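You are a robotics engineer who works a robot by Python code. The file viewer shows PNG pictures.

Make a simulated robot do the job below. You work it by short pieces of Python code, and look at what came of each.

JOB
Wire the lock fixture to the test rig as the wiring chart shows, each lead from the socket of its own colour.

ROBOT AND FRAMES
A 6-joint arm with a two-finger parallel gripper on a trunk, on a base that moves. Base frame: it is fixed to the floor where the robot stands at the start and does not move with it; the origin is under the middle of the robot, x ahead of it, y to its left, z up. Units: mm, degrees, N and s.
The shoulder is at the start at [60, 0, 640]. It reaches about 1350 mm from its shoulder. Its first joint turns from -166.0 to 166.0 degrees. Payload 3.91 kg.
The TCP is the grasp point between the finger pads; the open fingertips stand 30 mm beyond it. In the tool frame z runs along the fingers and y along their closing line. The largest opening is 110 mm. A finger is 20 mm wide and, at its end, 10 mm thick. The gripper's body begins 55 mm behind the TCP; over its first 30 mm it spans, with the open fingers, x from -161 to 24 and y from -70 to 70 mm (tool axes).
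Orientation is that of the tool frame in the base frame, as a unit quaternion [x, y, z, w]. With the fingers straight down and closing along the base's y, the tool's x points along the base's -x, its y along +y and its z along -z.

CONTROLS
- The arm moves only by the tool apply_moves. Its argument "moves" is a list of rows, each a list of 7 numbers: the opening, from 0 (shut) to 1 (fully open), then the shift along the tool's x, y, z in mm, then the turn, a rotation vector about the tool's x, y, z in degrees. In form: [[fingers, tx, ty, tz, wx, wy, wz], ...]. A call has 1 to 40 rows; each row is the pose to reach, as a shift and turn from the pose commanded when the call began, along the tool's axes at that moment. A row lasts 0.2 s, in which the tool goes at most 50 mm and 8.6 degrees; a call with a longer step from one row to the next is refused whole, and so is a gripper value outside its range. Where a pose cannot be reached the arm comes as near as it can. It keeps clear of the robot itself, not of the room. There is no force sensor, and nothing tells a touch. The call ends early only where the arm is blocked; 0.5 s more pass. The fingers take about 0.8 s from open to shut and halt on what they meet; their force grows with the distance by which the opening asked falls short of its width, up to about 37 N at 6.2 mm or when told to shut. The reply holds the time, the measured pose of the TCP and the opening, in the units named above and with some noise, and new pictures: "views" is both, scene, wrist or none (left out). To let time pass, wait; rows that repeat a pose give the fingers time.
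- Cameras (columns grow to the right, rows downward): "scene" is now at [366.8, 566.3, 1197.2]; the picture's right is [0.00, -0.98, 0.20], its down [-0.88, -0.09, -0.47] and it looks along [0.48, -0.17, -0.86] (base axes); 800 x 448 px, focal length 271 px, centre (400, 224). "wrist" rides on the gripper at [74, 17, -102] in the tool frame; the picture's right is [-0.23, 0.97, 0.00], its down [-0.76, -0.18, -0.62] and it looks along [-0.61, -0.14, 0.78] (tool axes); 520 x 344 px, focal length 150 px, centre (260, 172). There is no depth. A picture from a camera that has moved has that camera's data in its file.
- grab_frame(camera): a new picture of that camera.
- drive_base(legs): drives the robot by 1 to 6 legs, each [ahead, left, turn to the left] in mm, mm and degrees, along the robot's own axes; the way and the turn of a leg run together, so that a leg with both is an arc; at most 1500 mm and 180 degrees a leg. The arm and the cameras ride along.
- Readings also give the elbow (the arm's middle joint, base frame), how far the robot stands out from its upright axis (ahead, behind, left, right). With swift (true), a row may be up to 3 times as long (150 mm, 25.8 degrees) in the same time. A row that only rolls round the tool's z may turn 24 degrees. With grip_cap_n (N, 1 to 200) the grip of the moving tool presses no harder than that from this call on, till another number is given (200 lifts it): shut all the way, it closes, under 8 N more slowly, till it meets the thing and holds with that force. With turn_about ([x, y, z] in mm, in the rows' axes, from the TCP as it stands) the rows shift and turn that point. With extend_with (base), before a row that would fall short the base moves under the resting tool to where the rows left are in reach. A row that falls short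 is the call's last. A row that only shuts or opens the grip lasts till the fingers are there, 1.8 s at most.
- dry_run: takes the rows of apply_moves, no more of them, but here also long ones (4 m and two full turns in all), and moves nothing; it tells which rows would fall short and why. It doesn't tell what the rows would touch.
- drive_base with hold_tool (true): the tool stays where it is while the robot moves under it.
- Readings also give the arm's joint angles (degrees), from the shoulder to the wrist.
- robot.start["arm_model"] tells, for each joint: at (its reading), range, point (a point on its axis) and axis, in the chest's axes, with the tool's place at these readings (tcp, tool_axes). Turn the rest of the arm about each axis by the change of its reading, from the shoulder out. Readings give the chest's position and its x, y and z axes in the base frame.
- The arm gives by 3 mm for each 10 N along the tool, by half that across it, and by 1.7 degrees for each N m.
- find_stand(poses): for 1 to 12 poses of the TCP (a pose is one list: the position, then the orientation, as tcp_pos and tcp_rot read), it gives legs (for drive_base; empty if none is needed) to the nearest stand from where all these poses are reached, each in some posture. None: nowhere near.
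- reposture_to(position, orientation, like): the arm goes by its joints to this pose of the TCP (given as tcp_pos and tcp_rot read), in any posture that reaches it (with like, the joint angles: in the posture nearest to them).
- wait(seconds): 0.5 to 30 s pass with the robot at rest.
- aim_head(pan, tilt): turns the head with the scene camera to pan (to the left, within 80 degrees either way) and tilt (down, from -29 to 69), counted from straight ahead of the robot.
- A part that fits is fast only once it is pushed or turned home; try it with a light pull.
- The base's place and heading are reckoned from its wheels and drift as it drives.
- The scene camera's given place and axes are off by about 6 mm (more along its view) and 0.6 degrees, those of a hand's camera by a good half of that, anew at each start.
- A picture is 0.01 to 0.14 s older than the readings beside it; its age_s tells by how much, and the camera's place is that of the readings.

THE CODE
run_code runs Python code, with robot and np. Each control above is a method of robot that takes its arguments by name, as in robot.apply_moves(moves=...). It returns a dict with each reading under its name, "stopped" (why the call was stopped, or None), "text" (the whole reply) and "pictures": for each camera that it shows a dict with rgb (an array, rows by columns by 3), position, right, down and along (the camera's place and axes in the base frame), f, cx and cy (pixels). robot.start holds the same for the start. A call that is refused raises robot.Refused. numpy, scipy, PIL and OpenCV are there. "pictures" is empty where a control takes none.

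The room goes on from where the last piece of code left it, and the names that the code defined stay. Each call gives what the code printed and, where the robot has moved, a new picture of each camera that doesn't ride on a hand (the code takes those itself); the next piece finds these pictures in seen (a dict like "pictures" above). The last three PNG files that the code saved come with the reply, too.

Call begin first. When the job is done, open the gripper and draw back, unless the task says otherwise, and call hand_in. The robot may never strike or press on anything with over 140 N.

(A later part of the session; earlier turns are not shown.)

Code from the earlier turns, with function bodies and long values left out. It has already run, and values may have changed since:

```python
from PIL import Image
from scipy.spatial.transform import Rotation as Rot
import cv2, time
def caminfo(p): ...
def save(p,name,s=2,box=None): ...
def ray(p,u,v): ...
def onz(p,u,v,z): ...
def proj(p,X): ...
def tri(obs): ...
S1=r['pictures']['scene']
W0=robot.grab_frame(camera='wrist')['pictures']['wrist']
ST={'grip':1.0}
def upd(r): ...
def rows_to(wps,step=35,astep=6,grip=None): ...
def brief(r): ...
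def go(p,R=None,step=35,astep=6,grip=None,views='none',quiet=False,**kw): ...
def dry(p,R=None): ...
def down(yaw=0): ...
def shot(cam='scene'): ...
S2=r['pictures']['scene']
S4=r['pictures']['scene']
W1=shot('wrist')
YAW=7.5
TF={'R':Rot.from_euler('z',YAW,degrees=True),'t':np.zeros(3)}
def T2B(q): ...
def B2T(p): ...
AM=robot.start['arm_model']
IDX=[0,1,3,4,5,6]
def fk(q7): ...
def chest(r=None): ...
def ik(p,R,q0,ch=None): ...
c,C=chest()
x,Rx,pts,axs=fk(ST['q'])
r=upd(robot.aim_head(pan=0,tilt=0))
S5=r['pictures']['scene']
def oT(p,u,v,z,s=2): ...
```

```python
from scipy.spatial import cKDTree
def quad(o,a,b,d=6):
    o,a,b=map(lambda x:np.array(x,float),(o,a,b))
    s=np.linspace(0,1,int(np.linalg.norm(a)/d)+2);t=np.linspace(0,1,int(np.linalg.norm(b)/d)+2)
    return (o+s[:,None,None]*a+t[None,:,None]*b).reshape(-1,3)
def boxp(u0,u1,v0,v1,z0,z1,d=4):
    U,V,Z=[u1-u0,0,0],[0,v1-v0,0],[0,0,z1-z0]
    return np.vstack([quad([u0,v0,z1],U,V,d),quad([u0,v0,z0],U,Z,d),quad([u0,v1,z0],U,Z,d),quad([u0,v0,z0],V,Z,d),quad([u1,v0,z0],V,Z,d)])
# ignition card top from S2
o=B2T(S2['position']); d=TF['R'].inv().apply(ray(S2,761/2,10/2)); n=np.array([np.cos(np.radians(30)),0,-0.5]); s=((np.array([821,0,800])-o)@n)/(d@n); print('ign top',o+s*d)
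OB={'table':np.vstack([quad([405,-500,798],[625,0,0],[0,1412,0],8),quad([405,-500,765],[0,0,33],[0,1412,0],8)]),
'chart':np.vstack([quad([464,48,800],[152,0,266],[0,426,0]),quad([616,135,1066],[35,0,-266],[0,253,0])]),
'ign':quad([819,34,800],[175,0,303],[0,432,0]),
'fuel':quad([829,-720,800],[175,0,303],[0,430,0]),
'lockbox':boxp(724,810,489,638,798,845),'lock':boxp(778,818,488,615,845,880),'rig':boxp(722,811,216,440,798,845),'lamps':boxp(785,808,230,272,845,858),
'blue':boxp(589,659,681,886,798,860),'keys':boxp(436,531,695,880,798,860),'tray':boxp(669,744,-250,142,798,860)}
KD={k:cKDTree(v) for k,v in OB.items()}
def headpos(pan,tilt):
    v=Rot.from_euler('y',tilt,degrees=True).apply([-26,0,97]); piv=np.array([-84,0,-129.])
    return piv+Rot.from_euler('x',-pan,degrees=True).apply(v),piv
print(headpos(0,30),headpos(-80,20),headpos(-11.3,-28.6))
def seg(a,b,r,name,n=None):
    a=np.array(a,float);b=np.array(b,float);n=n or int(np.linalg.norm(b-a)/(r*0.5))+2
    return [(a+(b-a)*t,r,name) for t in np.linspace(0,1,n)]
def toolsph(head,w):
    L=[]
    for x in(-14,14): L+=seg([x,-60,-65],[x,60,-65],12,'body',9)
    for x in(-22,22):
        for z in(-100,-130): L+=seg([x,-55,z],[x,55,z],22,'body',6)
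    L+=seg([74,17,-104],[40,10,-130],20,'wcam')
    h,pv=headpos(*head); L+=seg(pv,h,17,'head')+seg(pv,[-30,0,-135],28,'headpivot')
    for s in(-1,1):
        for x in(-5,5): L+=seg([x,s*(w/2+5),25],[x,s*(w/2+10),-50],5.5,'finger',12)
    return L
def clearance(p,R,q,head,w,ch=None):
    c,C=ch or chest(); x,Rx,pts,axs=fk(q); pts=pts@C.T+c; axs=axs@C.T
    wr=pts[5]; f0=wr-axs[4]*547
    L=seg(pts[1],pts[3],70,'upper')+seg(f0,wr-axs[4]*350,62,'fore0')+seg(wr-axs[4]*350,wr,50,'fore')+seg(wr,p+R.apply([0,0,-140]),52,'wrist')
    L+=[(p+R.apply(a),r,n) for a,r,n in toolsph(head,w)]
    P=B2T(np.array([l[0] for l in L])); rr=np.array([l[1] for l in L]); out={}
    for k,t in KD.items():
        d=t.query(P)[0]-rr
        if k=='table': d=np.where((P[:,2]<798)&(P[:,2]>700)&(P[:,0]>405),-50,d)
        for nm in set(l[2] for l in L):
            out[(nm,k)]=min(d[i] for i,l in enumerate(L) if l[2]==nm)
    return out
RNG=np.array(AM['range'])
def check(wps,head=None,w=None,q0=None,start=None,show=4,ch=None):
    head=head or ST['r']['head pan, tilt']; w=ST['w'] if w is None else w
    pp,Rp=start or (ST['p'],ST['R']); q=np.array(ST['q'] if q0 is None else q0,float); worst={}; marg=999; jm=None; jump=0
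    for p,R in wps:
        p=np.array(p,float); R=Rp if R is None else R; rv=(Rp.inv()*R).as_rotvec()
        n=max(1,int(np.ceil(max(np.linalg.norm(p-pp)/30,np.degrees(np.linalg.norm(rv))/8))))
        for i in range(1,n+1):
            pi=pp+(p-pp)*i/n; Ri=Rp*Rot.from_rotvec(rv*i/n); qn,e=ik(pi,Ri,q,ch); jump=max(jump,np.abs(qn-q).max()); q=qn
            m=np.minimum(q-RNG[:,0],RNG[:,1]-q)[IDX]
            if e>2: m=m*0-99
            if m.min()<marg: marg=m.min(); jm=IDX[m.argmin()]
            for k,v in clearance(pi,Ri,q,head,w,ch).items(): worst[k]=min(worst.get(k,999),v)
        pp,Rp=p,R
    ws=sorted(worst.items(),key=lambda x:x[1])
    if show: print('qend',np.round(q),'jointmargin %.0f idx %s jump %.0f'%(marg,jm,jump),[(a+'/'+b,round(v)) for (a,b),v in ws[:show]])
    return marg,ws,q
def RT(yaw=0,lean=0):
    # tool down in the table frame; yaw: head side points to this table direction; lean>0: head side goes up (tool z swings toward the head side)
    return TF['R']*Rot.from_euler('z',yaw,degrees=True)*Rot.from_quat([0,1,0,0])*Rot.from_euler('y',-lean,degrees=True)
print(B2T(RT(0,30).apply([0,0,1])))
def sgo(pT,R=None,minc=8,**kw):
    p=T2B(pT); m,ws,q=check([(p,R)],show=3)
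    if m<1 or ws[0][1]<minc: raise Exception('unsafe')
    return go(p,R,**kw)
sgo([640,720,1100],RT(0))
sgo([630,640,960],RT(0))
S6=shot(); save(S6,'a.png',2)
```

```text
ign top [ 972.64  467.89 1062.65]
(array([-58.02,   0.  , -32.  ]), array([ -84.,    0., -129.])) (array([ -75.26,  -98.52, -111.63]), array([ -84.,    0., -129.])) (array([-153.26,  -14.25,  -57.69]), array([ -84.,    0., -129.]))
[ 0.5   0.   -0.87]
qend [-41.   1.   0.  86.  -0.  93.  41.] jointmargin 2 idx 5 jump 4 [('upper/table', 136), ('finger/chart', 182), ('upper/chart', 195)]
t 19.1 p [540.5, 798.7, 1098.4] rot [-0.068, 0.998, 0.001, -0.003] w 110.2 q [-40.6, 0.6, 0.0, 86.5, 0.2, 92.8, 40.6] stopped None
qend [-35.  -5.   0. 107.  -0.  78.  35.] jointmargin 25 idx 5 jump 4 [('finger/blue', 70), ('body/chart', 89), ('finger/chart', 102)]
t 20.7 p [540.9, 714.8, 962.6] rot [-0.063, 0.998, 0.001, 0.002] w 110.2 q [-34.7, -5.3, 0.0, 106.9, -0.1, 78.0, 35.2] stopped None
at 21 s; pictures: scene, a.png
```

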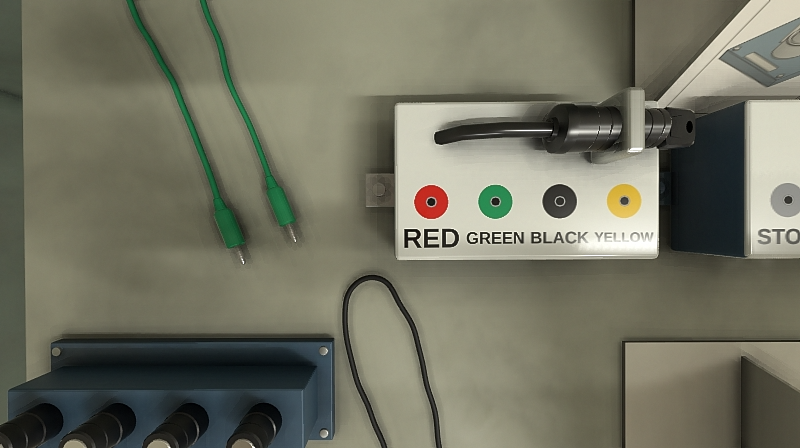

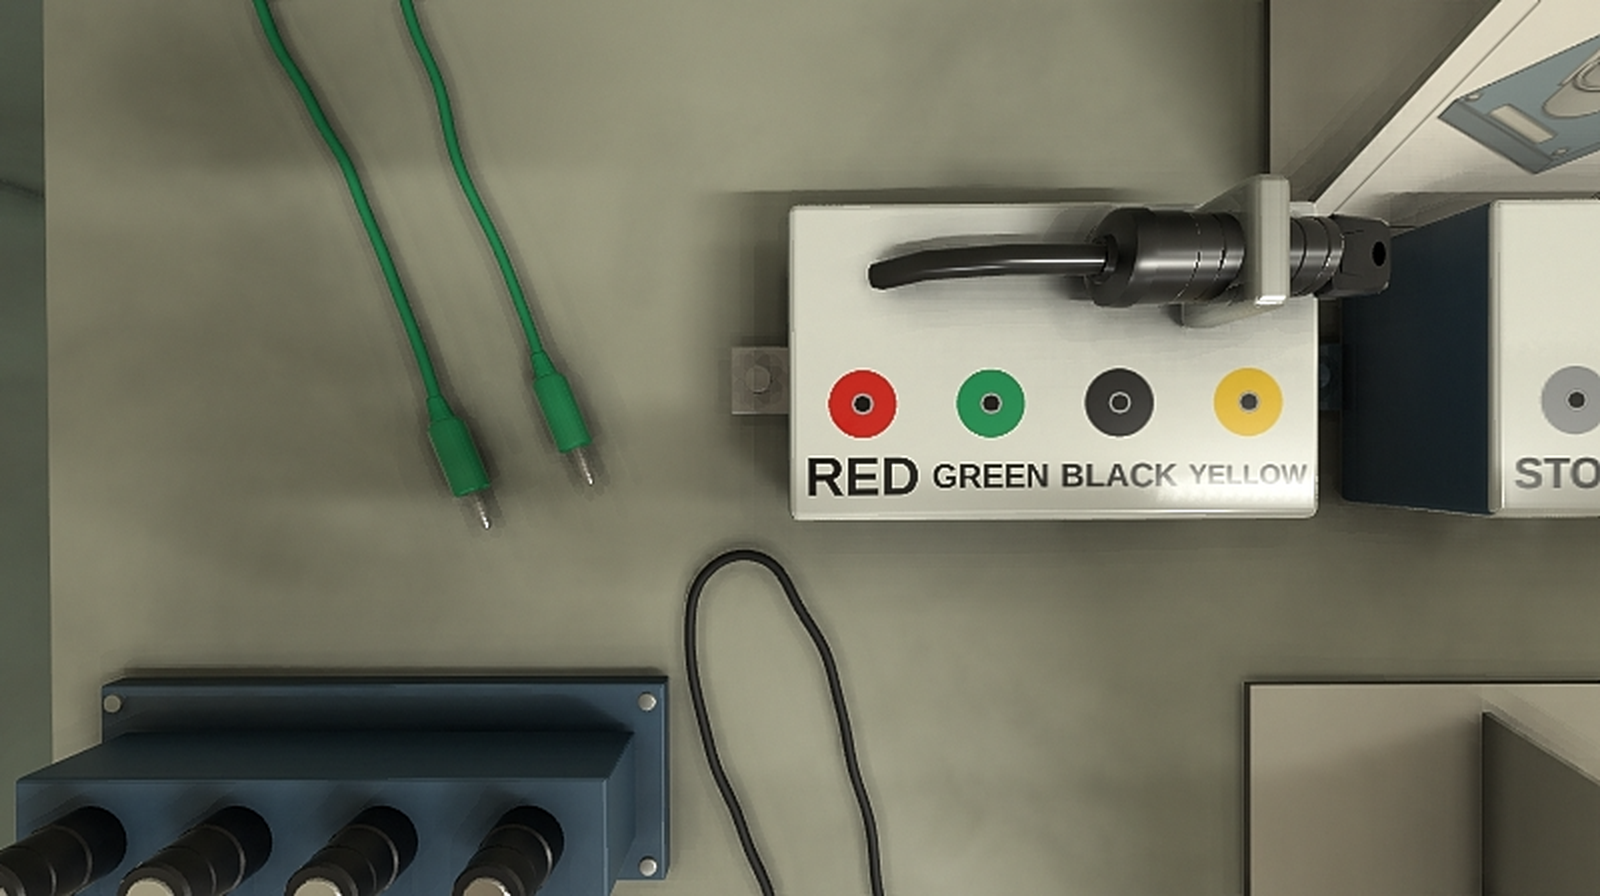

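```python
upd(robot.aim_head(pan=0,tilt=30))
def both():
    r=upd(robot.wait(seconds=0.5))
    a=robot.grab_frame(camera='scene'); b=robot.grab_frame(camera='wrist')
    s=a['pictures']['scene']; w=b['pictures']['wrist']
    for x in (s,w): x['tp']=ST['p'].copy(); x['tR']=ST['R']
    s['cam']='scene'; w['cam']='wrist'
    return s,w
CAL=[]
poses=[([745,590,940],RT(0)),([745,610,1000],RT(0)),([720,620,930],RT(0,15)),([760,600,940],RT(0,-12)),([750,600,940],RT(45,0)),([750,600,950],RT(85,0)),([750,590,940],RT(-45,0)),([750,600,950],RT(-85,5))]
for pT,R in poses:
    try:
        sgo(pT,R,quiet=True); CAL.append(both())
    except Exception as e: print(e)
def sheet(ps,name,cols=2,s=1):
    ims=[p['rgb'] if isinstance(p,dict) else p for p in ps]; h=max(i.shape[0] for i in ims); w=max(i.shape[1] for i in ims)
    rows=(len(ims)+cols-1)//cols; A=np.zeros((rows*h,cols*w,3),np.uint8)
    for k,i in enumerate(ims): A[k//cols*h:k//cols*h+i.shape[0],k%cols*w:k%cols*w+i.shape[1]]=i
    Image.fromarray(A).resize((int(A.shape[1]*s),int(A.shape[0]*s)),Image.LANCZOS).save(name)
sheet([c[0] for c in CAL],'a.png',2); sheet([c[1] for c in CAL],'b.png',3)
print(ST['r']['head pan, tilt'])
```

```text
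qend [-25.   3.   0. 101.  -0.  76.  25.] jointmargin 37 idx 5 jump 2 [('finger/lock', 39), ('finger/blue', 64), ('finger/lockbox', 65)]
qend [-27.   3.   0.  94.  -0.  83.  27.] jointmargin 32 idx 5 jump 2 [('finger/lock', 56), ('finger/lockbox', 84), ('fore/chart', 92)]
qend [-31.  -2.   0. 108.  -9.  62.  35.] jointmargin 39 idx 3 jump 7 [('finger/lock', 49), ('finger/lockbox', 54), ('finger/blue', 71)]
qend [-24.   8.   0.  95.   5.  88.  23.] jointmargin 27 idx 5 jump 7 [('finger/lock', 34), ('finger/lockbox', 55), ('head/lock', 62)]
qend [-26.   3.   0. 100.  -0.  76. -19.] jointmargin 29 idx 5 jump 7 [('finger/lock', 28), ('finger/lockbox', 63), ('head/lock', 65)]
qend [-26.   3.   0.  99.  -0.  78. -59.] jointmargin 37 idx 5 jump 7 [('finger/lock', 31), ('finger/lockbox', 66), ('finger/blue', 78)]
qend [-25.   3.   0. 101.  -0.  76.  70.] jointmargin 37 idx 5 jump 8 [('finger/lock', 32), ('finger/lockbox', 65), ('head/lock', 75)]
qend [-27.   4.   0.  99.  -5.  79. 113.] jointmargin 36 idx 5 jump 8 [('finger/lock', 32), ('finger/lockbox', 65), ('head/lock', 77)]
[0.0, 30.0]
at 42 s; pictures: scene, a.png, b.png
```

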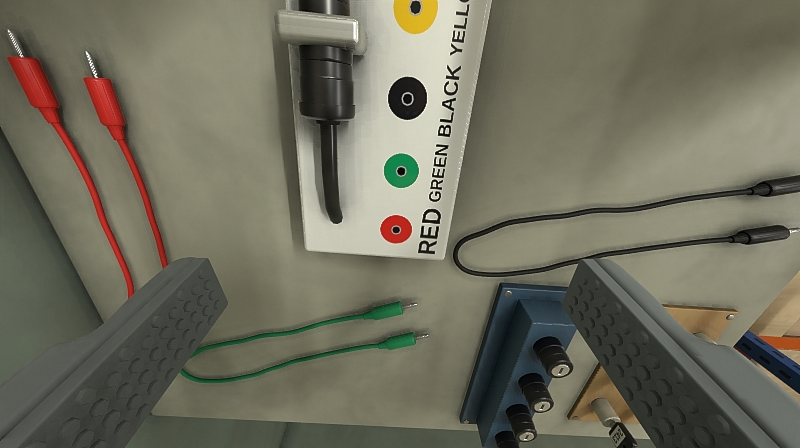

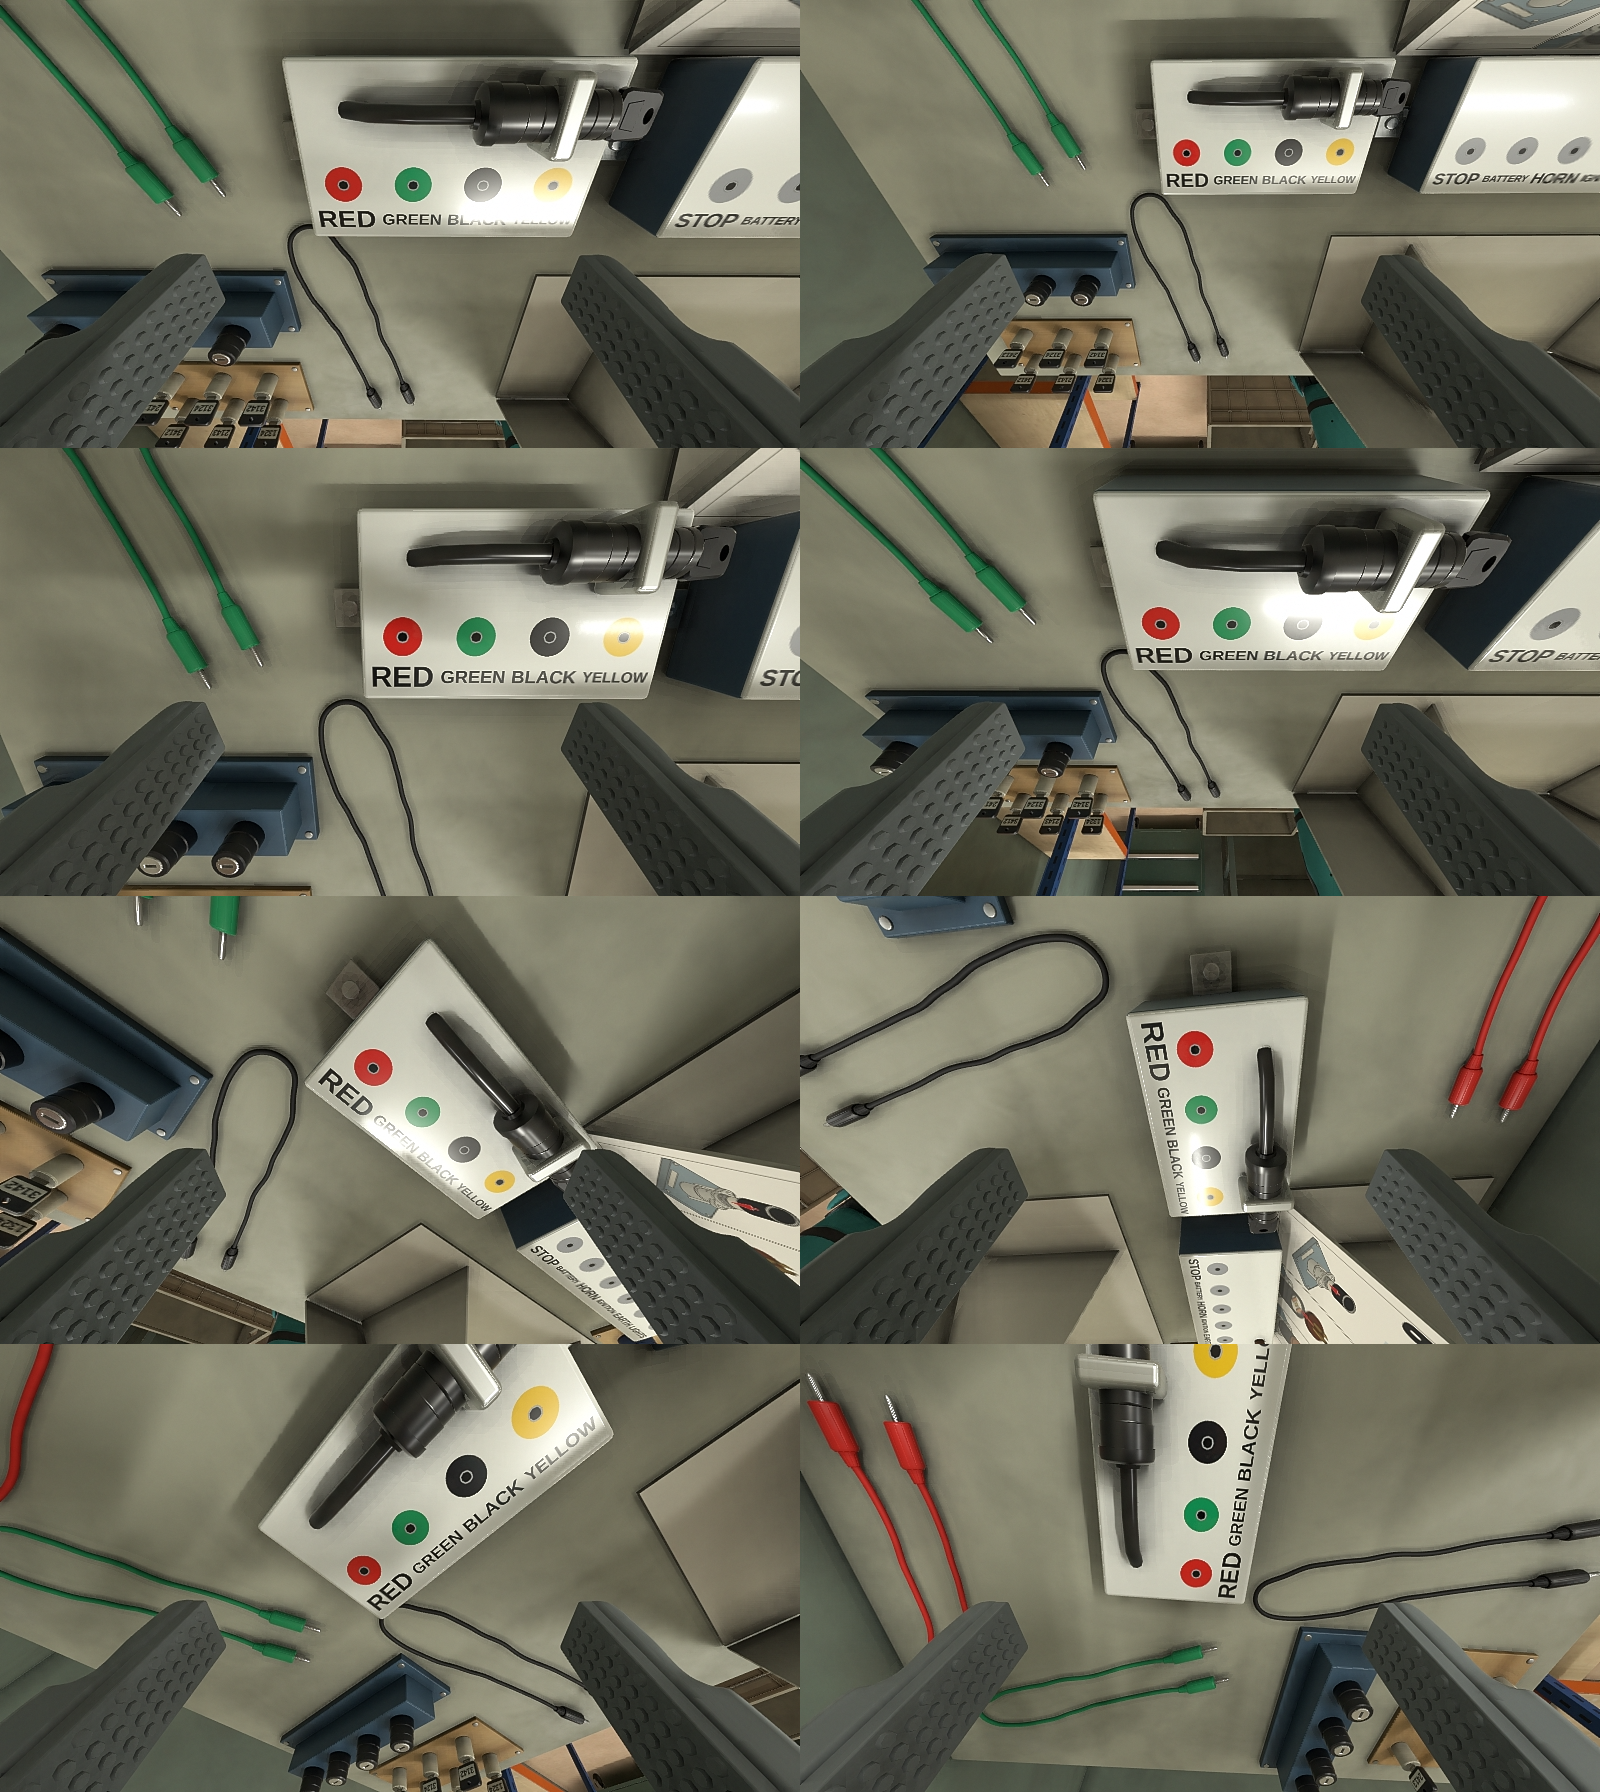

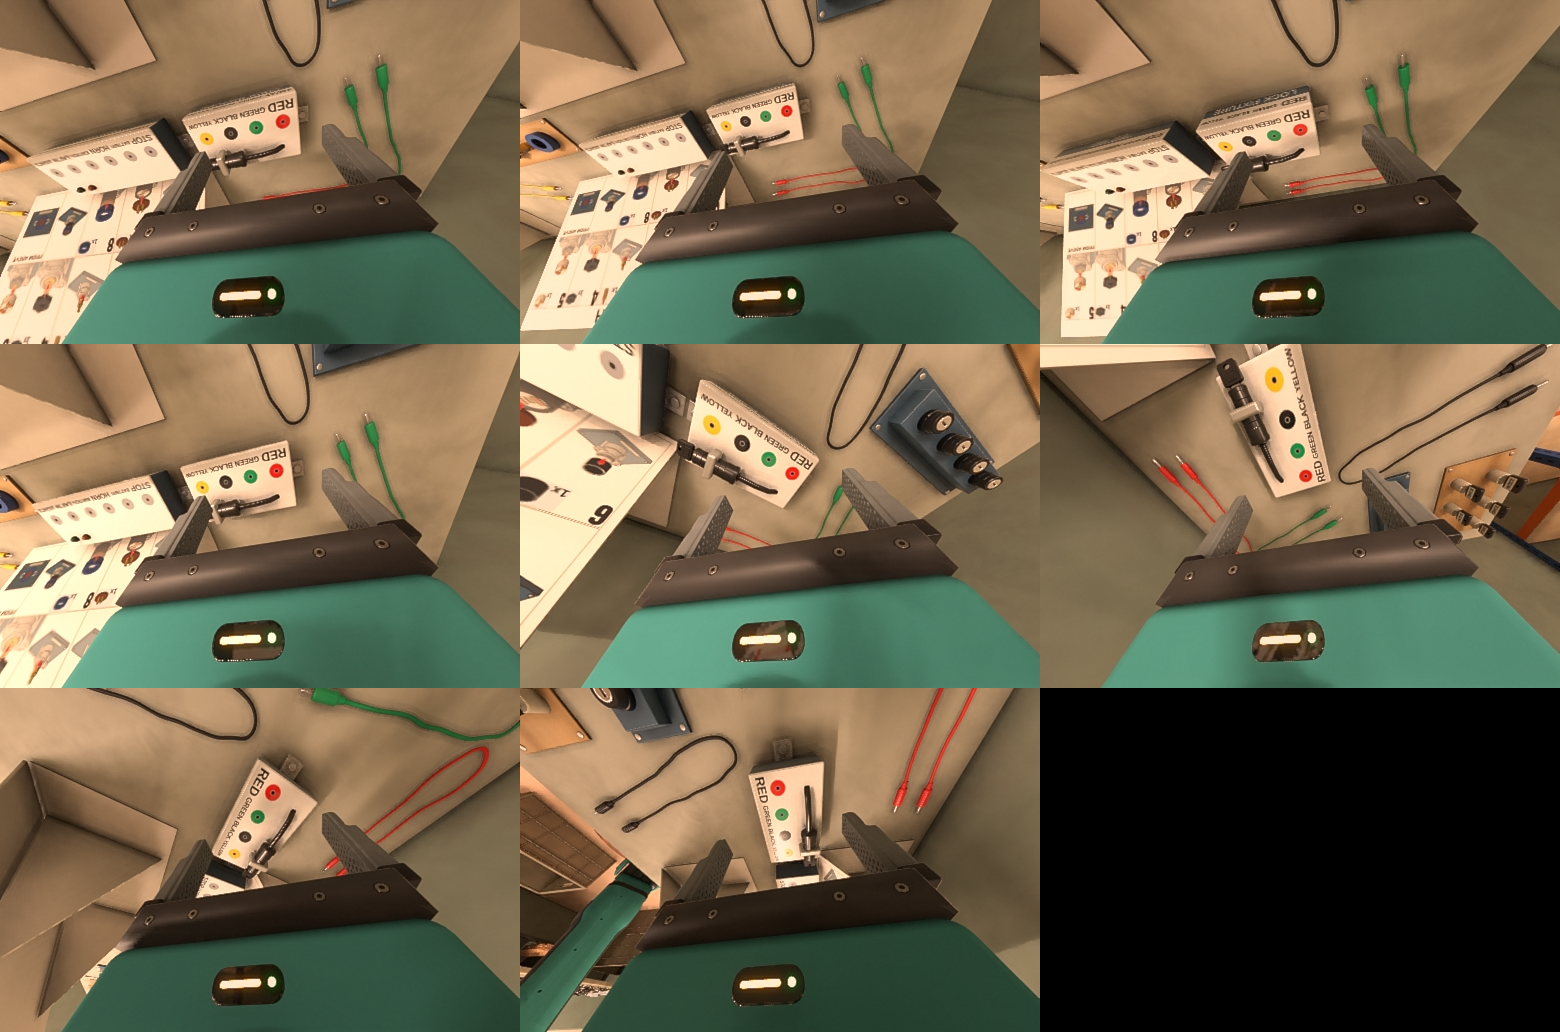

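```python
from scipy.optimize import least_squares
from scipy import ndimage as ndi
def rectify(p,cT,half=20,res=0.2):
    n=int(2*half/res)+1; g=(np.arange(n)-n//2)*res
    U,V=np.meshgrid(-g,-g,indexing='ij')   # rows: -u, cols: -v
    P=np.stack([cT[0]+U,cT[1]+V,np.full(U.shape,float(cT[2]))],-1).reshape(-1,3)
    uv=proj(p,T2B(P)).reshape(n,n,2).astype(np.float32)
    return cv2.remap(p['rgb'],uv[...,0]+OFFPX,uv[...,1]+OFFPX,cv2.INTER_CUBIC)
OFFPX=-0.5
def ringfit(p,cT,search=7,R0=9.5):
    res=0.2; im=rectify(p,cT,R0+search+4,res).astype(np.float32); n=im.shape[0]
    g=cv2.GaussianBlur(im.min(2)*0.6+im.mean(2)*0.4,(0,0),1.5)
    gx=cv2.Sobel(g,cv2.CV_32F,1,0);gy=cv2.Sobel(g,cv2.CV_32F,0,1)
    m=int((R0+2)/res); yy,xx=np.mgrid[-m:m+1,-m:m+1]; rr=np.hypot(xx,yy)+1e-6; k=np.exp(-((rr*res-R0)/0.6)**2)
    mag=np.hypot(gx,gy)+8
    sc=cv2.filter2D(gx/mag,-1,(k*xx/rr).astype(np.float32))+cv2.filter2D(gy/mag,-1,(k*yy/rr).astype(np.float32)); sc/=k.sum()
    Y,X=np.mgrid[:n,:n]; sc[np.hypot(X-n//2,Y-n//2)*res>search]=-9
    y,x=np.unravel_index(sc.argmax(),sc.shape); c=np.array([x,y],float)
    for it in range(2):
        an=np.linspace(0,2*np.pi,90,endpoint=False); rs=np.arange(R0-1.8,R0+1.8,0.05)/res
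        xs=c[0]+np.cos(an)[:,None]*rs; ys=c[1]+np.sin(an)[:,None]*rs
        pr=ndi.map_coordinates(g,[ys,xs],order=1); d=np.gradient(ndi.gaussian_filter1d(pr,5,axis=1),axis=1); j=d.argmax(1); wv=d.max(1)
        ok=(wv>0.3*np.median(wv))&(j>1)&(j<len(rs)-2); ex=c[0]+np.cos(an)*rs[j]; ey=c[1]+np.sin(an)*rs[j]
        if ok.sum()<20: return None
        f=least_squares(lambda z:np.hypot(ex[ok]-z[0],ey[ok]-z[1])-z[2],[c[0],c[1],R0/res],loss='cauchy',f_scale=1.0); c=f.x[:2]
    P=np.array([cT[0]-(c[1]-n//2)*res,cT[1]-(c[0]-n//2)*res,cT[2]])
    return dict(T=P,uv=proj(p,T2B(P)),r=f.x[2]*res,sc=sc.max(),inl=(np.abs(f.fun)<1.5).sum()/90)
SK={'red':np.array([755.6,618.1,845.]),'green':np.array([755.6,581.7,845.]),'black':np.array([755.6,545.2,845.]),'yellow':np.array([755.6,508.8,845.])}
OBS=[]
for i,pair in enumerate(CAL):
    for p in pair:
        s=''
        for k,c in SK.items():
            f=ringfit(p,c)
            if f and f['sc']>0.4 and f['inl']>0.55: OBS.append((p,k,f['uv'])); s+=' %s %s r%.1f |'%(k[0],np.round(f['T'][:2]-c[:2],1),f['r'])
        print(i,p['cam'],s)
```

```text
0 scene  r [-4.3  1.4] r9.4 | g [-4.2  2.1] r9.4 | b [-4.1  2.8] r9.5 | y [-4.   3.4] r9.5 |
0 wrist  g [-9.   2.6] r9.5 | y [-8.7  2.6] r9.4 |
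1 scene  r [-3.9  1.5] r9.4 | g [-3.9  2. ] r9.5 | b [-3.8  2.7] r9.5 | y [-3.7  3.1] r9.5 |
1 wrist  y [-9.1  2.6] r9.4 |
2 scene  r [-4.4  1.7] r9.5 | g [-4.3  2.3] r9.5 | b [-4.3  2.9] r9.5 | y [-4.2  3.3] r9.6 |
2 wrist  r [-8.3  1.2] r9.5 | g [-8.3  1. ] r9.5 | b [-8.1  0.9] r9.5 | y [-8.   0.6] r9.5 |
3 scene  r [-4.3  1.5] r9.4 | g [-4.2  2.3] r9.4 | b [-4.3  3.1] r9.5 | y [-4.2  3.7] r9.4 |
3 wrist  r [-8.7  2. ] r9.4 | g [-8.6  1.7] r9.4 | b [-8.4  1.6] r9.5 | y [-8.3  1.4] r9.5 |
4 scene  r [-5.7  2.2] r9.5 | g [-5.5  2.9] r9.4 | b [-5.4  3.8] r9.5 | y [-5.3  4.6] r9.4 |
4 wrist 
5 scene  r [-6.9  1.8] r9.4 | g [-6.8  2.6] r9.4 | b [-6.7  3.6] r9.5 | y [-6.7  4.6] r9.5 |
5 wrist  y [-9.6 -0.6] r9.5 |
6 scene  r [-3.7 -0.1] r9.4 | g [-3.6  0.7] r9.4 | b [-3.6  1.4] r9.5 | y [-3.6  2. ] r9.5 |
6 wrist  r [-6.7  2.8] r9.6 | g [-6.5  2.6] r9.6 | b [-6.3  2.6] r9.5 | y [-6.   2.3] r9.5 |
7 scene  r [-4.4 -1.3] r9.4 | g [-4.3 -0.6] r9.4 | b [-4.2  0.1] r9.5 | y [-4.1  0.6] r9.5 |
7 wrist  r [-3.9  2.1] r9.5 | g [-3.8  2. ] r9.5 | b [-3.5  1.9] r9.5 |
at 42 s; pictures: none, as the robot has not moved
```

```python
OBS=[]
for k in SK: SK[k]=SK[k]+[-5.5,2,0]
for i,pair in enumerate(CAL):
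    for p in pair:
        for k,c in SK.items():
            f=ringfit(p,c)
            if f and f['sc']>0.4 and f['inl']>0.55: OBS.append((p,k,f['uv']))
def corr(p,x):
    M=np.array([p['right'],p['down'],p['along']]).T; u,_,vt=np.linalg.svd(M); M=u@vt
    M2=M@Rot.from_rotvec(np.radians(x[3:6])).as_matrix(); q=dict(p)
    q['position']=np.array(p['position'])+M@x[:3]; q['right'],q['down'],q['along']=M2.T
    if len(x)>6: q['f']=p['f']*(1+x[6]/100)
    return q
names=list(SK)
def sockpos(z,k): 
    i=names.index(k); return z[:3]+i*z[4]*np.array([np.sin(np.radians(z[3])),-np.cos(np.radians(z[3])),0])
def res(x,usef=False):
    cs={'scene':x[:7],'wrist':x[7:14]}; out=[]
    for p,k,uv in OBS: out+=list((proj(corr(p,cs[p['cam']]),T2B(sockpos(x[14:],k)))-uv)*(1 if p['cam']=='wrist' else 0.6))
    sig=np.array([6,6,8,.6,.6,.6,1 if usef else 1e-3,4,4,5,.4,.4,.4,1 if usef else 1e-3])
    return np.r_[out,0.3*x[:14]/sig]
for usef in (True,False):
    f=least_squares(res,np.r_[np.zeros(14),SK['red'],0,36],args=(usef,),loss='soft_l1',f_scale=0.5)
    print(len(OBS),f.x[:7],f.x[7:14],f.x[14:],np.sqrt(np.mean(f.fun[:-14]**2)))
    print(np.sqrt(np.diag(np.linalg.inv(f.jac.T@f.jac)))*0.3)
print(f.fun[:-14].reshape(-1,2).T)
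CC={'scene':f.x[:6],'wrist':f.x[7:13]}; ZS=f.x[14:]
```

```text
63 [ 1.95  1.35 -1.21 -0.25 -0.2  -0.11  0.65] [-3.24  2.63  0.69  0.49  0.61 -0.63  2.58] [749.32 618.19 845.71   0.32  35.78] 0.4375205231718093
[0.47 0.41 1.   0.13 0.19 0.23 0.58 1.02 0.99 1.58 0.25 0.27 0.26 0.89 0.15 0.13 0.42 0.26 0.14]
63 [ 2.    1.33 -0.4  -0.25 -0.23 -0.15  0.  ] [-4.15  2.3   4.48  0.32  0.93 -0.64  0.  ] [749.34 618.24 845.74   0.35  35.79] 0.4636712787771
[0.45 0.41 0.63 0.13 0.18 0.23 0.   0.93 1.   0.94 0.25 0.25 0.25 0.   0.15 0.12 0.42 0.26 0.14]
[[ 0.03 -0.11 -0.16 -0.2   0.03  0.22  0.12 -0.03  0.22  0.09 -0.   -0.07  0.02  0.08 -0.01 -0.2   0.2   0.13  0.12  0.19  0.83  0.89  0.76  0.55
   0.17  0.01 -0.01 -0.01  0.44  0.56  0.48  0.25 -0.37 -0.33 -0.24 -0.14 -1.51 -1.15 -0.81 -0.58 -0.63 -0.44 -0.31 -0.1  -1.47 -1.19 -0.73 -0.17
   0.37  0.23  0.06 -0.12  1.08  0.66  0.21 -0.16  0.41  0.32  0.24  0.09  0.06 -0.4  -0.81]
 [ 0.24  0.13  0.04  0.03  1.16  0.73  0.32  0.08  0.31  0.22  0.12  0.07  1.21  0.77  0.42  0.14  0.11  0.   -0.11 -0.18 -0.   -0.3  -0.66 -0.97
   0.21  0.13 -0.04 -0.13  0.74  0.32  0.   -0.3   0.15  0.06  0.    0.    1.04  0.78  0.48  0.09 -0.09 -0.13 -0.08 -0.04 -0.43 -0.43 -0.45 -0.39
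   0.07  0.06  0.03 -0.01  0.05 -0.24 -0.39 -0.51 -0.3  -0.34 -0.29 -0.16 -0.42 -0.37 -0.29]]
at 42 s; pictures: none, as the robot has not moved
```

```python
def proj(p,X):
    d=np.array(X,float)-np.array(p['position']); z=d@np.array(p['along'])
    x=(d@np.array(p['right']))/z; y=(d@np.array(p['down']))/z; s=1+p.get('k1',0)*np.minimum(x*x+y*y,4)
    return np.array([p['cx']+p['f']*x*s,p['cy']+p['f']*y*s]).T
def ray(p,u,v):
    xd=(u-p['cx'])/p['f']; yd=(v-p['cy'])/p['f']; x,y=xd,yd
    for _ in range(20):
        s=1+p.get('k1',0)*min(x*x+y*y,4); x,y=xd/s,yd/s
    d=np.array(p['along'])+np.array(p['right'])*x+np.array(p['down'])*y
    return d/np.linalg.norm(d)
def corr(p,x):
    M=np.array([p['right'],p['down'],p['along']]).T; u,_,vt=np.linalg.svd(M); M=u@vt
    M2=M@Rot.from_rotvec(np.radians(x[3:6])).as_matrix(); q=dict(p)
    q['position']=np.array(p['position'])+M@x[:3]; q['right'],q['down'],q['along']=M2.T
    q['f']=p['f']*(1+x[6]/100); q['k1']=x[7]/100; q['cx']=p['cx']+x[8]; q['cy']=p['cy']+x[9]
    return q
def res(x,sg):
    cs={'scene':x[:10],'wrist':x[10:20]}; out=[]
    for p,k,uv in OBS: out+=list((proj(corr(p,cs[p['cam']]),T2B(sockpos(x[20:],k)))-uv)*(1 if p['cam']=='wrist' else 0.6))
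    sig=np.array([6,6,8,.6,.6,.6]+sg+[4,4,5,.4,.4,.4]+sg)
    return np.r_[out,0.2*x[:20]/sig]
for sg in ([2,5,3,3],[1e-3,1e-3,3,3],[2,5,1e-3,1e-3],[1e-3,5,1e-3,1e-3]):
    f=least_squares(res,np.r_[np.zeros(20),SK['red'],0,36],args=(sg,),loss='soft_l1',f_scale=0.5)
    print(sg,'\n',f.x[:10],'\n',f.x[10:20],'\n',f.x[20:],np.sqrt(np.mean(f.fun[:-20]**2)))
print(f.fun[:-20].reshape(-1,2).T)
for s,w in CAL:
    print(s['tR'].inv().apply(s['position']-s['tp']),s['tR'].inv().apply(s['along']),w['tR'].inv().apply(w['position']-w['tp']),w['tR'].inv().apply(w['along']))
```

```text
[2, 5, 3, 3] 
 [ 2.01  1.09 -0.63 -0.06 -0.07 -0.21  0.33 -0.17  0.63 -1.53] 
 [-3.24  3.56 -1.82  0.38  0.23 -0.79  4.01 -0.16 -1.18  0.95] 
 [749.27 618.17 845.87   0.44  35.79] 0.42968994951762124
[0.001, 0.001, 3, 3] 
 [ 2.06  0.98 -0.32  0.07 -0.   -0.23  0.   -0.    1.04 -2.42] 
 [-4.54  0.87  6.42  1.09  0.34 -0.73  0.   -0.   -1.77 -2.96] 
 [749.26 618.21 845.88   0.45  35.84] 0.43907853813369657
[2, 5, 0.001, 0.001] 
 [ 2.    1.3  -0.91 -0.29 -0.2  -0.18  0.55 -0.44 -0.   -0.  ] 
 [-3.16  3.2  -0.43  0.65  0.6  -0.7   3.44 -0.06 -0.    0.  ] 
 [749.28 618.16 845.85   0.4   35.75] 0.4309619623093223
[0.001, 5, 0.001, 0.001] 
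 [ 2.19  1.22 -0.13 -0.32 -0.28 -0.16  0.   -0.68 -0.   -0.  ] 
 [-3.92  1.37  6.54  0.17  0.83 -0.68  0.   -1.87 -0.   -0.  ] 
 [749.3  618.18 845.86   0.37  35.77] 0.4417317207288361
[[-0.02 -0.1  -0.08 -0.17  0.33  0.28 -0.02 -0.27  0.27  0.17  0.09 -0.03  0.2   0.13 -0.05 -0.27  0.21  0.23  0.19 -0.01  0.92  0.75  0.5   0.33
   0.14  0.05  0.07 -0.04  0.68  0.56  0.3   0.01 -0.45 -0.33 -0.2  -0.11 -1.29 -1.16 -0.98 -0.65 -0.72 -0.49 -0.33 -0.1  -1.28 -1.08 -0.67 -0.03
   0.34  0.24  0.1  -0.19  1.29  0.75  0.18 -0.24  0.4   0.3   0.2  -0.    0.16 -0.26 -0.63]
 [ 0.24  0.12  0.03  0.05  1.04  0.63  0.28  0.12  0.23  0.14  0.05  0.03  0.99  0.57  0.28  0.08  0.1  -0.01 -0.11 -0.14 -0.07 -0.31 -0.59 -0.82
   0.23  0.13 -0.02 -0.07  0.62  0.23 -0.03 -0.25  0.18  0.11  0.06  0.03  0.92  0.59  0.34  0.28 -0.08 -0.1  -0.04 -0.02 -0.56 -0.67 -0.61  0.18
   0.06  0.   -0.06  0.03 -0.11 -0.31 -0.34 -0.36 -0.37 -0.46 -0.43 -0.06 -0.57 -0.46 -0.26]]
[-59.02  -0.23 -35.61] [0.5  0.   0.87] [  75.12   16.98 -102.52] [-0.61 -0.14  0.78]
[-58.88   0.03 -34.91] [0.5  0.   0.87] [  75.64   17.05 -101.42] [-0.61 -0.14  0.78]
[-58.91  -0.03 -34.77] [0.5  0.   0.87] [  74.64   16.31 -102.87] [-0.61 -0.14  0.78]
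[-58.45   0.44 -34.34] [0.5  0.   0.87] [  75.59   17.01 -101.74] [-0.61 -0.14  0.78]
[-59.85   0.26 -34.25] [0.5  0.   0.86] [  72.85   19.17 -101.93] [-0.6  -0.14  0.78]
[-59.19   0.68 -34.2 ] [0.5  0.   0.87] [  72.32   19.36 -102.14] [-0.61 -0.14  0.78]
[-58.92   0.84 -34.82] [0.5  0.   0.86] [  74.54   17.01 -102.65] [-0.61 -0.14  0.78]
[-59.22   0.37 -35.65] [0.5  0.   0.87] [  73.93   17.34 -103.07] [-0.61 -0.14  0.78]
at 42 s; pictures: none, as the robot has not moved
```

```python
L=[]
for i in range(5):
    r=robot.wait(seconds=0.5); a=robot.grab_frame(camera='wrist'); w=a['pictures']['wrist']; s=shot()
    print(r['tcp_pos'],r['tcp_rot'],w['position'],np.round(w['along'],4).tolist(),s['position'])
print(a.keys())
def camfromtool(p,x):
    q=dict(p); M=(p['tR']*Rot.from_rotvec(np.radians(x[3:6]))*NOM[p['cam']][1]).as_matrix()
    q['position']=p['tp']+p['tR'].apply(NOM[p['cam']][0]+x[:3]); q['right'],q['down'],q['along']=M.T
    q['f']=F0[p['cam']]*(1+x[6]/100); q['k1']=x[7]/100
    return q
NOM={};F0={'scene':270.7,'wrist':149.8}
for j,nm in enumerate(['scene','wrist']):
    NOM[nm]=(np.mean([c[j]['tR'].inv().apply(c[j]['position']-c[j]['tp']) for c in CAL],0),Rot.concatenate([c[j]['tR'].inv()*Rot.from_matrix(np.array([c[j]['right'],c[j]['down'],c[j]['along']]).T) for c in CAL]).mean())
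def res2(x,sg):
    cs={'scene':x[:8],'wrist':x[8:16]}; out=[]
    for p,k,uv in OBS: out+=list((proj(camfromtool(p,cs[p['cam']]),T2B(sockpos(x[16:],k)))-uv)*(1 if p['cam']=='wrist' else 0.6))
    sig=np.array([6,6,8,.6,.6,.6]+sg+[4,4,5,.4,.4,.4]+sg)
    return np.r_[out,0.2*x[:16]/sig]
for sg in ([2,5],[1e-3,5],[1e-3,1e-3]):
    f=least_squares(res2,np.r_[np.zeros(16),SK['red'],0,36],args=(sg,),loss='soft_l1',f_scale=0.5)
    print(sg,'\n',f.x[:8],'\n',f.x[8:16],'\n',f.x[16:],np.sqrt(np.mean(f.fun[:-16]**2)))
print(f.fun[:-16].reshape(-1,2).T)
```

```text
[665.5, 693.0, 950.1] [0.625, 0.779, -0.027, 0.03] [ 665.1  776.9 1046.7] [0.0013, -0.6842, -0.7293] [678.3 638.3 990.3]
[665.5, 693.0, 950.1] [0.625, 0.779, -0.027, 0.03] [ 665.   776.9 1046.7] [0.0013, -0.6842, -0.7293] [678.3 638.3 990.3]
[665.5, 693.0, 950.1] [0.625, 0.779, -0.027, 0.03] [ 665.   776.9 1046.7] [0.0014, -0.6842, -0.7293] [678.3 638.3 990.3]
[665.5, 693.0, 950.1] [0.625, 0.779, -0.027, 0.03] [ 665.   776.9 1046.7] [0.0013, -0.6842, -0.7293] [678.3 638.3 990.3]
[665.5, 693.0, 950.1] [0.625, 0.779, -0.027, 0.03] [ 665.   776.9 1046.7] [0.0013, -0.6842, -0.7293] [678.3 638.3 990.3]
dict_keys(['stopped', 'text', 'taken', 'pictures'])
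[2, 5] 
 [ 0.38 -2.72 -1.34 -0.14  0.03  0.86  0.51 -0.37] 
 [-3.54 -1.85  2.72 -0.07  0.1   0.83  0.22  1.21] 
 [750.09 618.02 843.94  -0.65  36.15] 0.383303889075653
[0.001, 5] 
 [ 0.69 -2.88 -0.62 -0.19  0.06  0.91  0.   -0.59] 
 [-3.69 -1.92  3.15 -0.08  0.07  0.85  0.    1.06] 
 [750.11 618.03 843.93  -0.67  36.16] 0.38320974385048473
[0.001, 0.001] 
 [ 0.46 -2.82 -1.03 -0.14  0.05  0.95  0.   -0.  ] 
 [-3.85 -1.67  4.02  0.02 -0.01  0.92 -0.    0.  ] 
 [750.18 618.04 843.81  -0.76  36.23] 0.3893386890326214
[[ 1.09  1.12  1.21  1.26 -0.18 -0.31 -0.57 -0.72  0.15  0.1   0.04 -0.05  0.23  0.15  0.03 -0.11  0.54  0.34  0.22  0.22  0.07 -0.06 -0.25 -0.43
   0.19 -0.11 -0.43 -0.9   0.4   0.29  0.15  0.02  0.37  0.22  0.18  0.18  0.03  0.02  0.01 -0.07 -0.5  -0.45 -0.43 -0.3  -0.06 -0.08 -0.01  0.04
  -0.14 -0.25 -0.48 -0.88  0.52  0.31  0.12  0.05 -0.19 -0.22 -0.22 -0.27  0.08  0.03 -0.06]
 [ 0.47  0.39  0.31  0.32  0.23  0.27  0.26  0.36  0.39  0.31  0.22  0.18  0.06  0.01  0.01  0.04  0.07  0.1   0.13  0.2  -0.23 -0.1  -0.07 -0.03
  -0.03 -0.05 -0.14 -0.16 -0.26 -0.38 -0.45 -0.54 -0.44 -0.45 -0.42 -0.33  0.49  0.47  0.48  0.51  0.13 -0.08 -0.11 -0.11  0.25  0.26  0.21  0.19
   0.16  0.11  0.14  0.3  -0.99 -0.68 -0.48 -0.4  -0.23 -0.48 -0.7  -0.89 -0.44 -0.13  0.08]]
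at 45 s; pictures: scene
```

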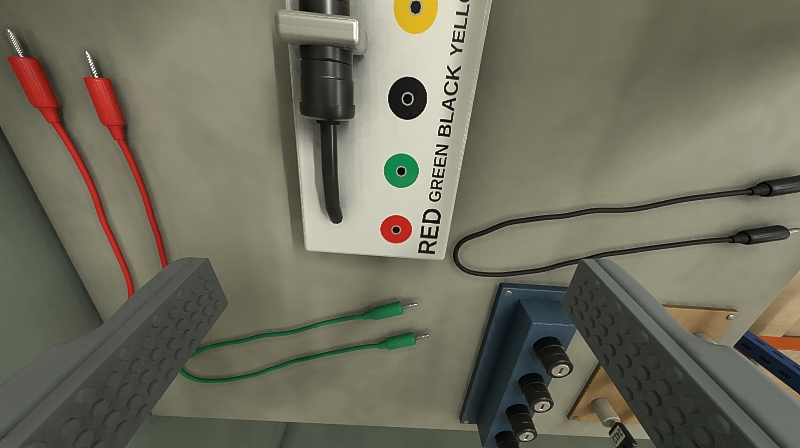

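```python
for lean in (0,-15,-25,-35):
    r=sgo([680,760,1050],RT(-90,lean),quiet=True)
    x,y,h=r['robot x, y, heading']; n=Rot.from_euler('z',h,degrees=True).apply([0,1,0])
    print(lean,r['stands out'],'dir in tool',ST['R'].inv().apply(n),'support',r['stands out'][2]-(ST['p']-[x,y,0])@n, 'ahead sup', r['stands out'][0]-(ST['p']-[x,y,0])@np.array([n[1],-n[0],0]))
```

```text
qend [-41.   6.   0.  86.  -0.  88. 131.] jointmargin 27 idx 5 jump 3 [('finger/lock', 54), ('finger/lockbox', 88), ('finger/blue', 95)]
0 [626.0, 305.0, 532.0, 305.0] dir in tool [ 1. -0. -0.] support 100.7787583688708 ahead sup 67.71118516836896
qend [-37.   2.   0.  90.  12.  78. 126.] jointmargin 32 idx 5 jump 7 [('upper/table', 127), ('finger/blue', 158), ('headpivot/chart', 175)]
-15 [627.0, 305.0, 495.0, 305.0] dir in tool [ 0.97 -0.01  0.26] support 69.42602105955802 ahead sup 69.48476393124452
qend [-35.   1.   0.  94.  21.  72. 121.] jointmargin 40 idx 5 jump 5 [('upper/table', 133), ('headpivot/chart', 152), ('finger/blue', 159)]
-25 [628.0, 305.0, 473.0, 305.0] dir in tool [ 0.91 -0.    0.42] support 44.860924255446605 ahead sup 67.10537369252722
qend [-32.  -1.   0.  97.  32.  67. 114.] jointmargin 46 idx 5 jump 5 [('headpivot/chart', 134), ('upper/table', 137), ('head/chart', 145)]
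-35 [626.0, 305.0, 455.0, 305.0] dir in tool [ 0.82 -0.    0.57] support 27.00343768735314 ahead sup 67.7491758639701
at 49 s; pictures: scene
```

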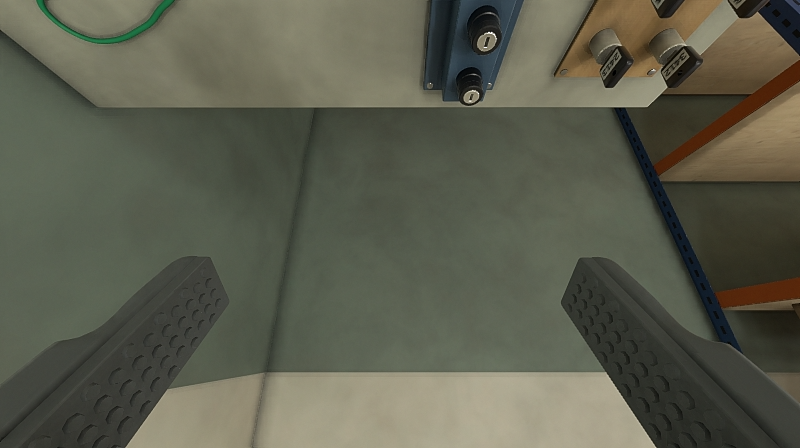

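```python
def toolsph(head,w):
    L=[]
    for x in(-14,14): L+=seg([x,-58,-65],[x,58,-65],12,'body',9)
    for x in(-22,22):
        for z in(-100,-130): L+=seg([x,-48,z],[x,48,z],22,'body',6)
    L+=seg([80,0,-112],[80,35,-112],21,'wcam',3)+seg([80,17,-112],[30,10,-135],20,'wcam')
    pan,tilt=head; Rh=Rot.from_euler('x',-pan,degrees=True)*Rot.from_euler('y',tilt,degrees=True); piv=np.array([-84,0,-129.])
    for al in (40,60,78):
        for y in (-30,-10,10,30): L.append((piv+Rh.apply([-28,y,al]),14,'head'))
    L+=seg(piv,[-30,0,-135],28,'headpivot')
    for s in(-1,1):
        for x in(-5,5): L+=seg([x,s*(w/2+5),25],[x,s*(w/2+10),-50],5.5,'finger',12)
    return L
OB['lock']=boxp(772,812,488,615,845,882); OB['lockbox']=boxp(718,806,489,638,798,845); OB['rig']=boxp(717,806,216,440,798,845); OB['lamps']=boxp(780,803,230,272,845,856)
OB['chart']=OB['chart']+[-3,0,0]; OB['ign']=OB['ign']+[-3,0,0]
KD={k:cKDTree(v) for k,v in OB.items()}
SK={'red':[749.5,618.2],'green':[749.6,582.2],'black':[749.7,546.2],'yellow':[749.8,510.2],'STOP':[750,418],'BATTERY':[750,382],'HORN':[750,346],'IGNITION':[750,310],'EARTH':[750,274],'LIGHTS':[750,238]}
SK={k:np.array(v+[845.]) for k,v in SK.items()}
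G=np.array([6.,0,27])
def poseG(gT,R): return T2B(gT)-R.apply(G)
def chestat(u,v):
    c,C=chest(); cT=B2T(c); return T2B([u,v,cT[2]]),C
def scan(gT,yaw,lean,ch=None,w=14,skip=('finger',)):
    R=RT(yaw,lean); p=poseG(gT,R); best=None
    c=B2T((ch or chest())[0]); j1=-np.degrees(np.arctan2(gT[1]-c[1],gT[0]-c[0]))
    j6=(-j1-yaw+180)%360-180
    q,e=ik(p,R,[j1,5,0,100,0,70,j6],ch)
    q[[4,6]]=(q[[4,6]]+180)%360-180
    m=np.minimum(q-RNG[:,0],RNG[:,1]-q)[IDX].min() if e<2 else -99
    ws=sorted([(k,v) for k,v in clearance(p,R,q,(0,30),w,ch).items() if k[0] not in skip],key=lambda x:x[1])
    return 'q%s m%.0f '%(np.round(q[IDX]).astype(int).tolist(),m)+' '.join('%s/%s %d'%(a,b,v) for (a,b),v in ws[:4])
for k in ('STOP','BATTERY','IGNITION','EARTH'):
    for yaw in (-90,-75,-60,-45,60,75):
        print(k,yaw,scan(SK[k]+[0,0,19],yaw,-38))
for k in ('red','yellow'):
    for yaw in (180,160,140,120):
        print(k,yaw,scan(SK[k]+[0,0,19],yaw,-38))
```

```text
STOP -90 q[6, 0, 115, 40, 74, 70] m32 fore/chart -12 head/rig 17 head/lamps 21 body/chart 47
STOP -75 q[5, 4, 111, 36, 82, 60] m33 fore/chart 2 head/rig 17 head/lamps 21 head/ign 31
STOP -60 q[4, 7, 107, 31, 89, 50] m26 head/ign 5 fore/chart 14 head/rig 17 head/lamps 21
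STOP -45 q[1, 10, 103, 25, 96, 40] m19 head/ign -11 headpivot/ign -7 head/rig 17 body/ign 17
STOP 60 q[-19, 10, 103, -24, 97, -37] m18 head/lock -12 fore/chart 15 head/lockbox 17 head/ign 25
STOP 75 q[-21, 8, 106, -30, 91, -48] m24 head/lock -12 fore/chart 9 head/lockbox 17 headpivot/lock 21
BATTERY -90 q[10, 1, 114, 39, 76, 67] m33 fore/chart -12 head/lamps 6 head/rig 17 body/chart 47
BATTERY -75 q[9, 4, 110, 35, 84, 57] m31 fore/chart 2 head/lamps 9 head/rig 17 head/ign 31
BATTERY -60 q[7, 7, 106, 30, 91, 47] m24 head/ign 5 head/lamps 6 fore/chart 14 head/rig 17
BATTERY -45 q[4, 10, 103, 24, 97, 37] m18 head/ign -10 headpivot/ign -7 head/lamps 10 head/rig 17
BATTERY 60 q[-16, 9, 104, -25, 96, -40] m19 head/lock -12 head/ign 10 fore/chart 15 head/lockbox 17
BATTERY 75 q[-18, 6, 107, -31, 89, -50] m26 head/lock -12 fore/chart 4 head/lockbox 17 headpivot/lock 21
IGNITION -90 q[17, 2, 112, 37, 80, 62] m35 fore/chart -11 head/lamps 18 head/rig 19 head/tray 27
IGNITION -75 q[15, 5, 109, 32, 88, 52] m27 fore/chart 3 head/lamps 10 head/rig 17 head/tray 27
IGNITION -60 q[13, 8, 105, 27, 94, 42] m21 head/ign 5 head/lamps 8 fore/chart 14 head/rig 17
IGNITION -45 q[11, 11, 102, 21, 99, 32] m16 head/ign -10 headpivot/ign -7 head/lamps 10 head/rig 17
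IGNITION 60 q[-10, 8, 106, -28, 93, -45] m22 head/ign 5 fore/chart 14 head/rig 17 headpivot/ign 22
IGNITION 75 q[-12, 5, 109, -33, 86, -55] m29 fore/chart 3 head/rig 17 headpivot/lock 24 head/lock 24
EARTH -90 q[20, 3, 111, 36, 82, 60] m33 fore/chart -10 head/tray 11 head/rig 42 headpivot/tray 43
EARTH -75 q[18, 6, 107, 31, 89, 50] m26 fore/chart 4 head/tray 11 head/ign 31 head/rig 33
EARTH -60 q[16, 9, 104, 25, 95, 40] m20 head/ign 5 fore/chart 15 headpivot/ign 22 head/rig 28
EARTH -45 q[13, 11, 101, 19, 100, 30] m15 head/ign -10 headpivot/ign -7 body/ign 17 fore/chart 24
EARTH 60 q[-7, 7, 106, -30, 91, -47] m24 head/ign 5 fore/chart 14 head/rig 17 headpivot/ign 22
EARTH 75 q[-8, 4, 110, -35, 84, -57] m31 fore/chart 2 head/rig 17 head/ign 31 body/ign 42
red 180 q[-35, -5, 120, -35, 38, -122] m27 head/blue 22 body/blue 54 head/table 64 head/lockbox 66
red 160 q[-39, -2, 117, -42, 52, -98] m30 head/blue 2 headpivot/blue 43 body/blue 60 head/lockbox 61
red 140 q[-41, 3, 112, -42, 65, -81] m35 head/blue 2 headpivot/blue 43 head/lockbox 61 body/blue 62
red 120 q[-40, 8, 106, -38, 78, -67] m37 head/blue 6 headpivot/blue 43 body/blue 57 head/table 64
yellow 180 q[-24, -11, 125, -28, 33, -137] m22 fore/chart -16 wrist/chart -15 headpivot/chart 26 body/chart 41
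yellow 160 q[-29, -8, 123, -41, 46, -107] m24 fore/chart 23 wrist/chart 35 body/chart 41 head/lockbox 50
yellow 140 q[-32, -3, 118, -43, 59, -87] m29 head/lockbox 29 body/lock 46 fore/chart 49 head/blue 51
yellow 120 q[-32, 2, 113, -40, 72, -72] m34 head/lockbox 17 body/lock 30 head/lock 34 head/blue 47
at 49 s; pictures: none, as the robot has not moved
```

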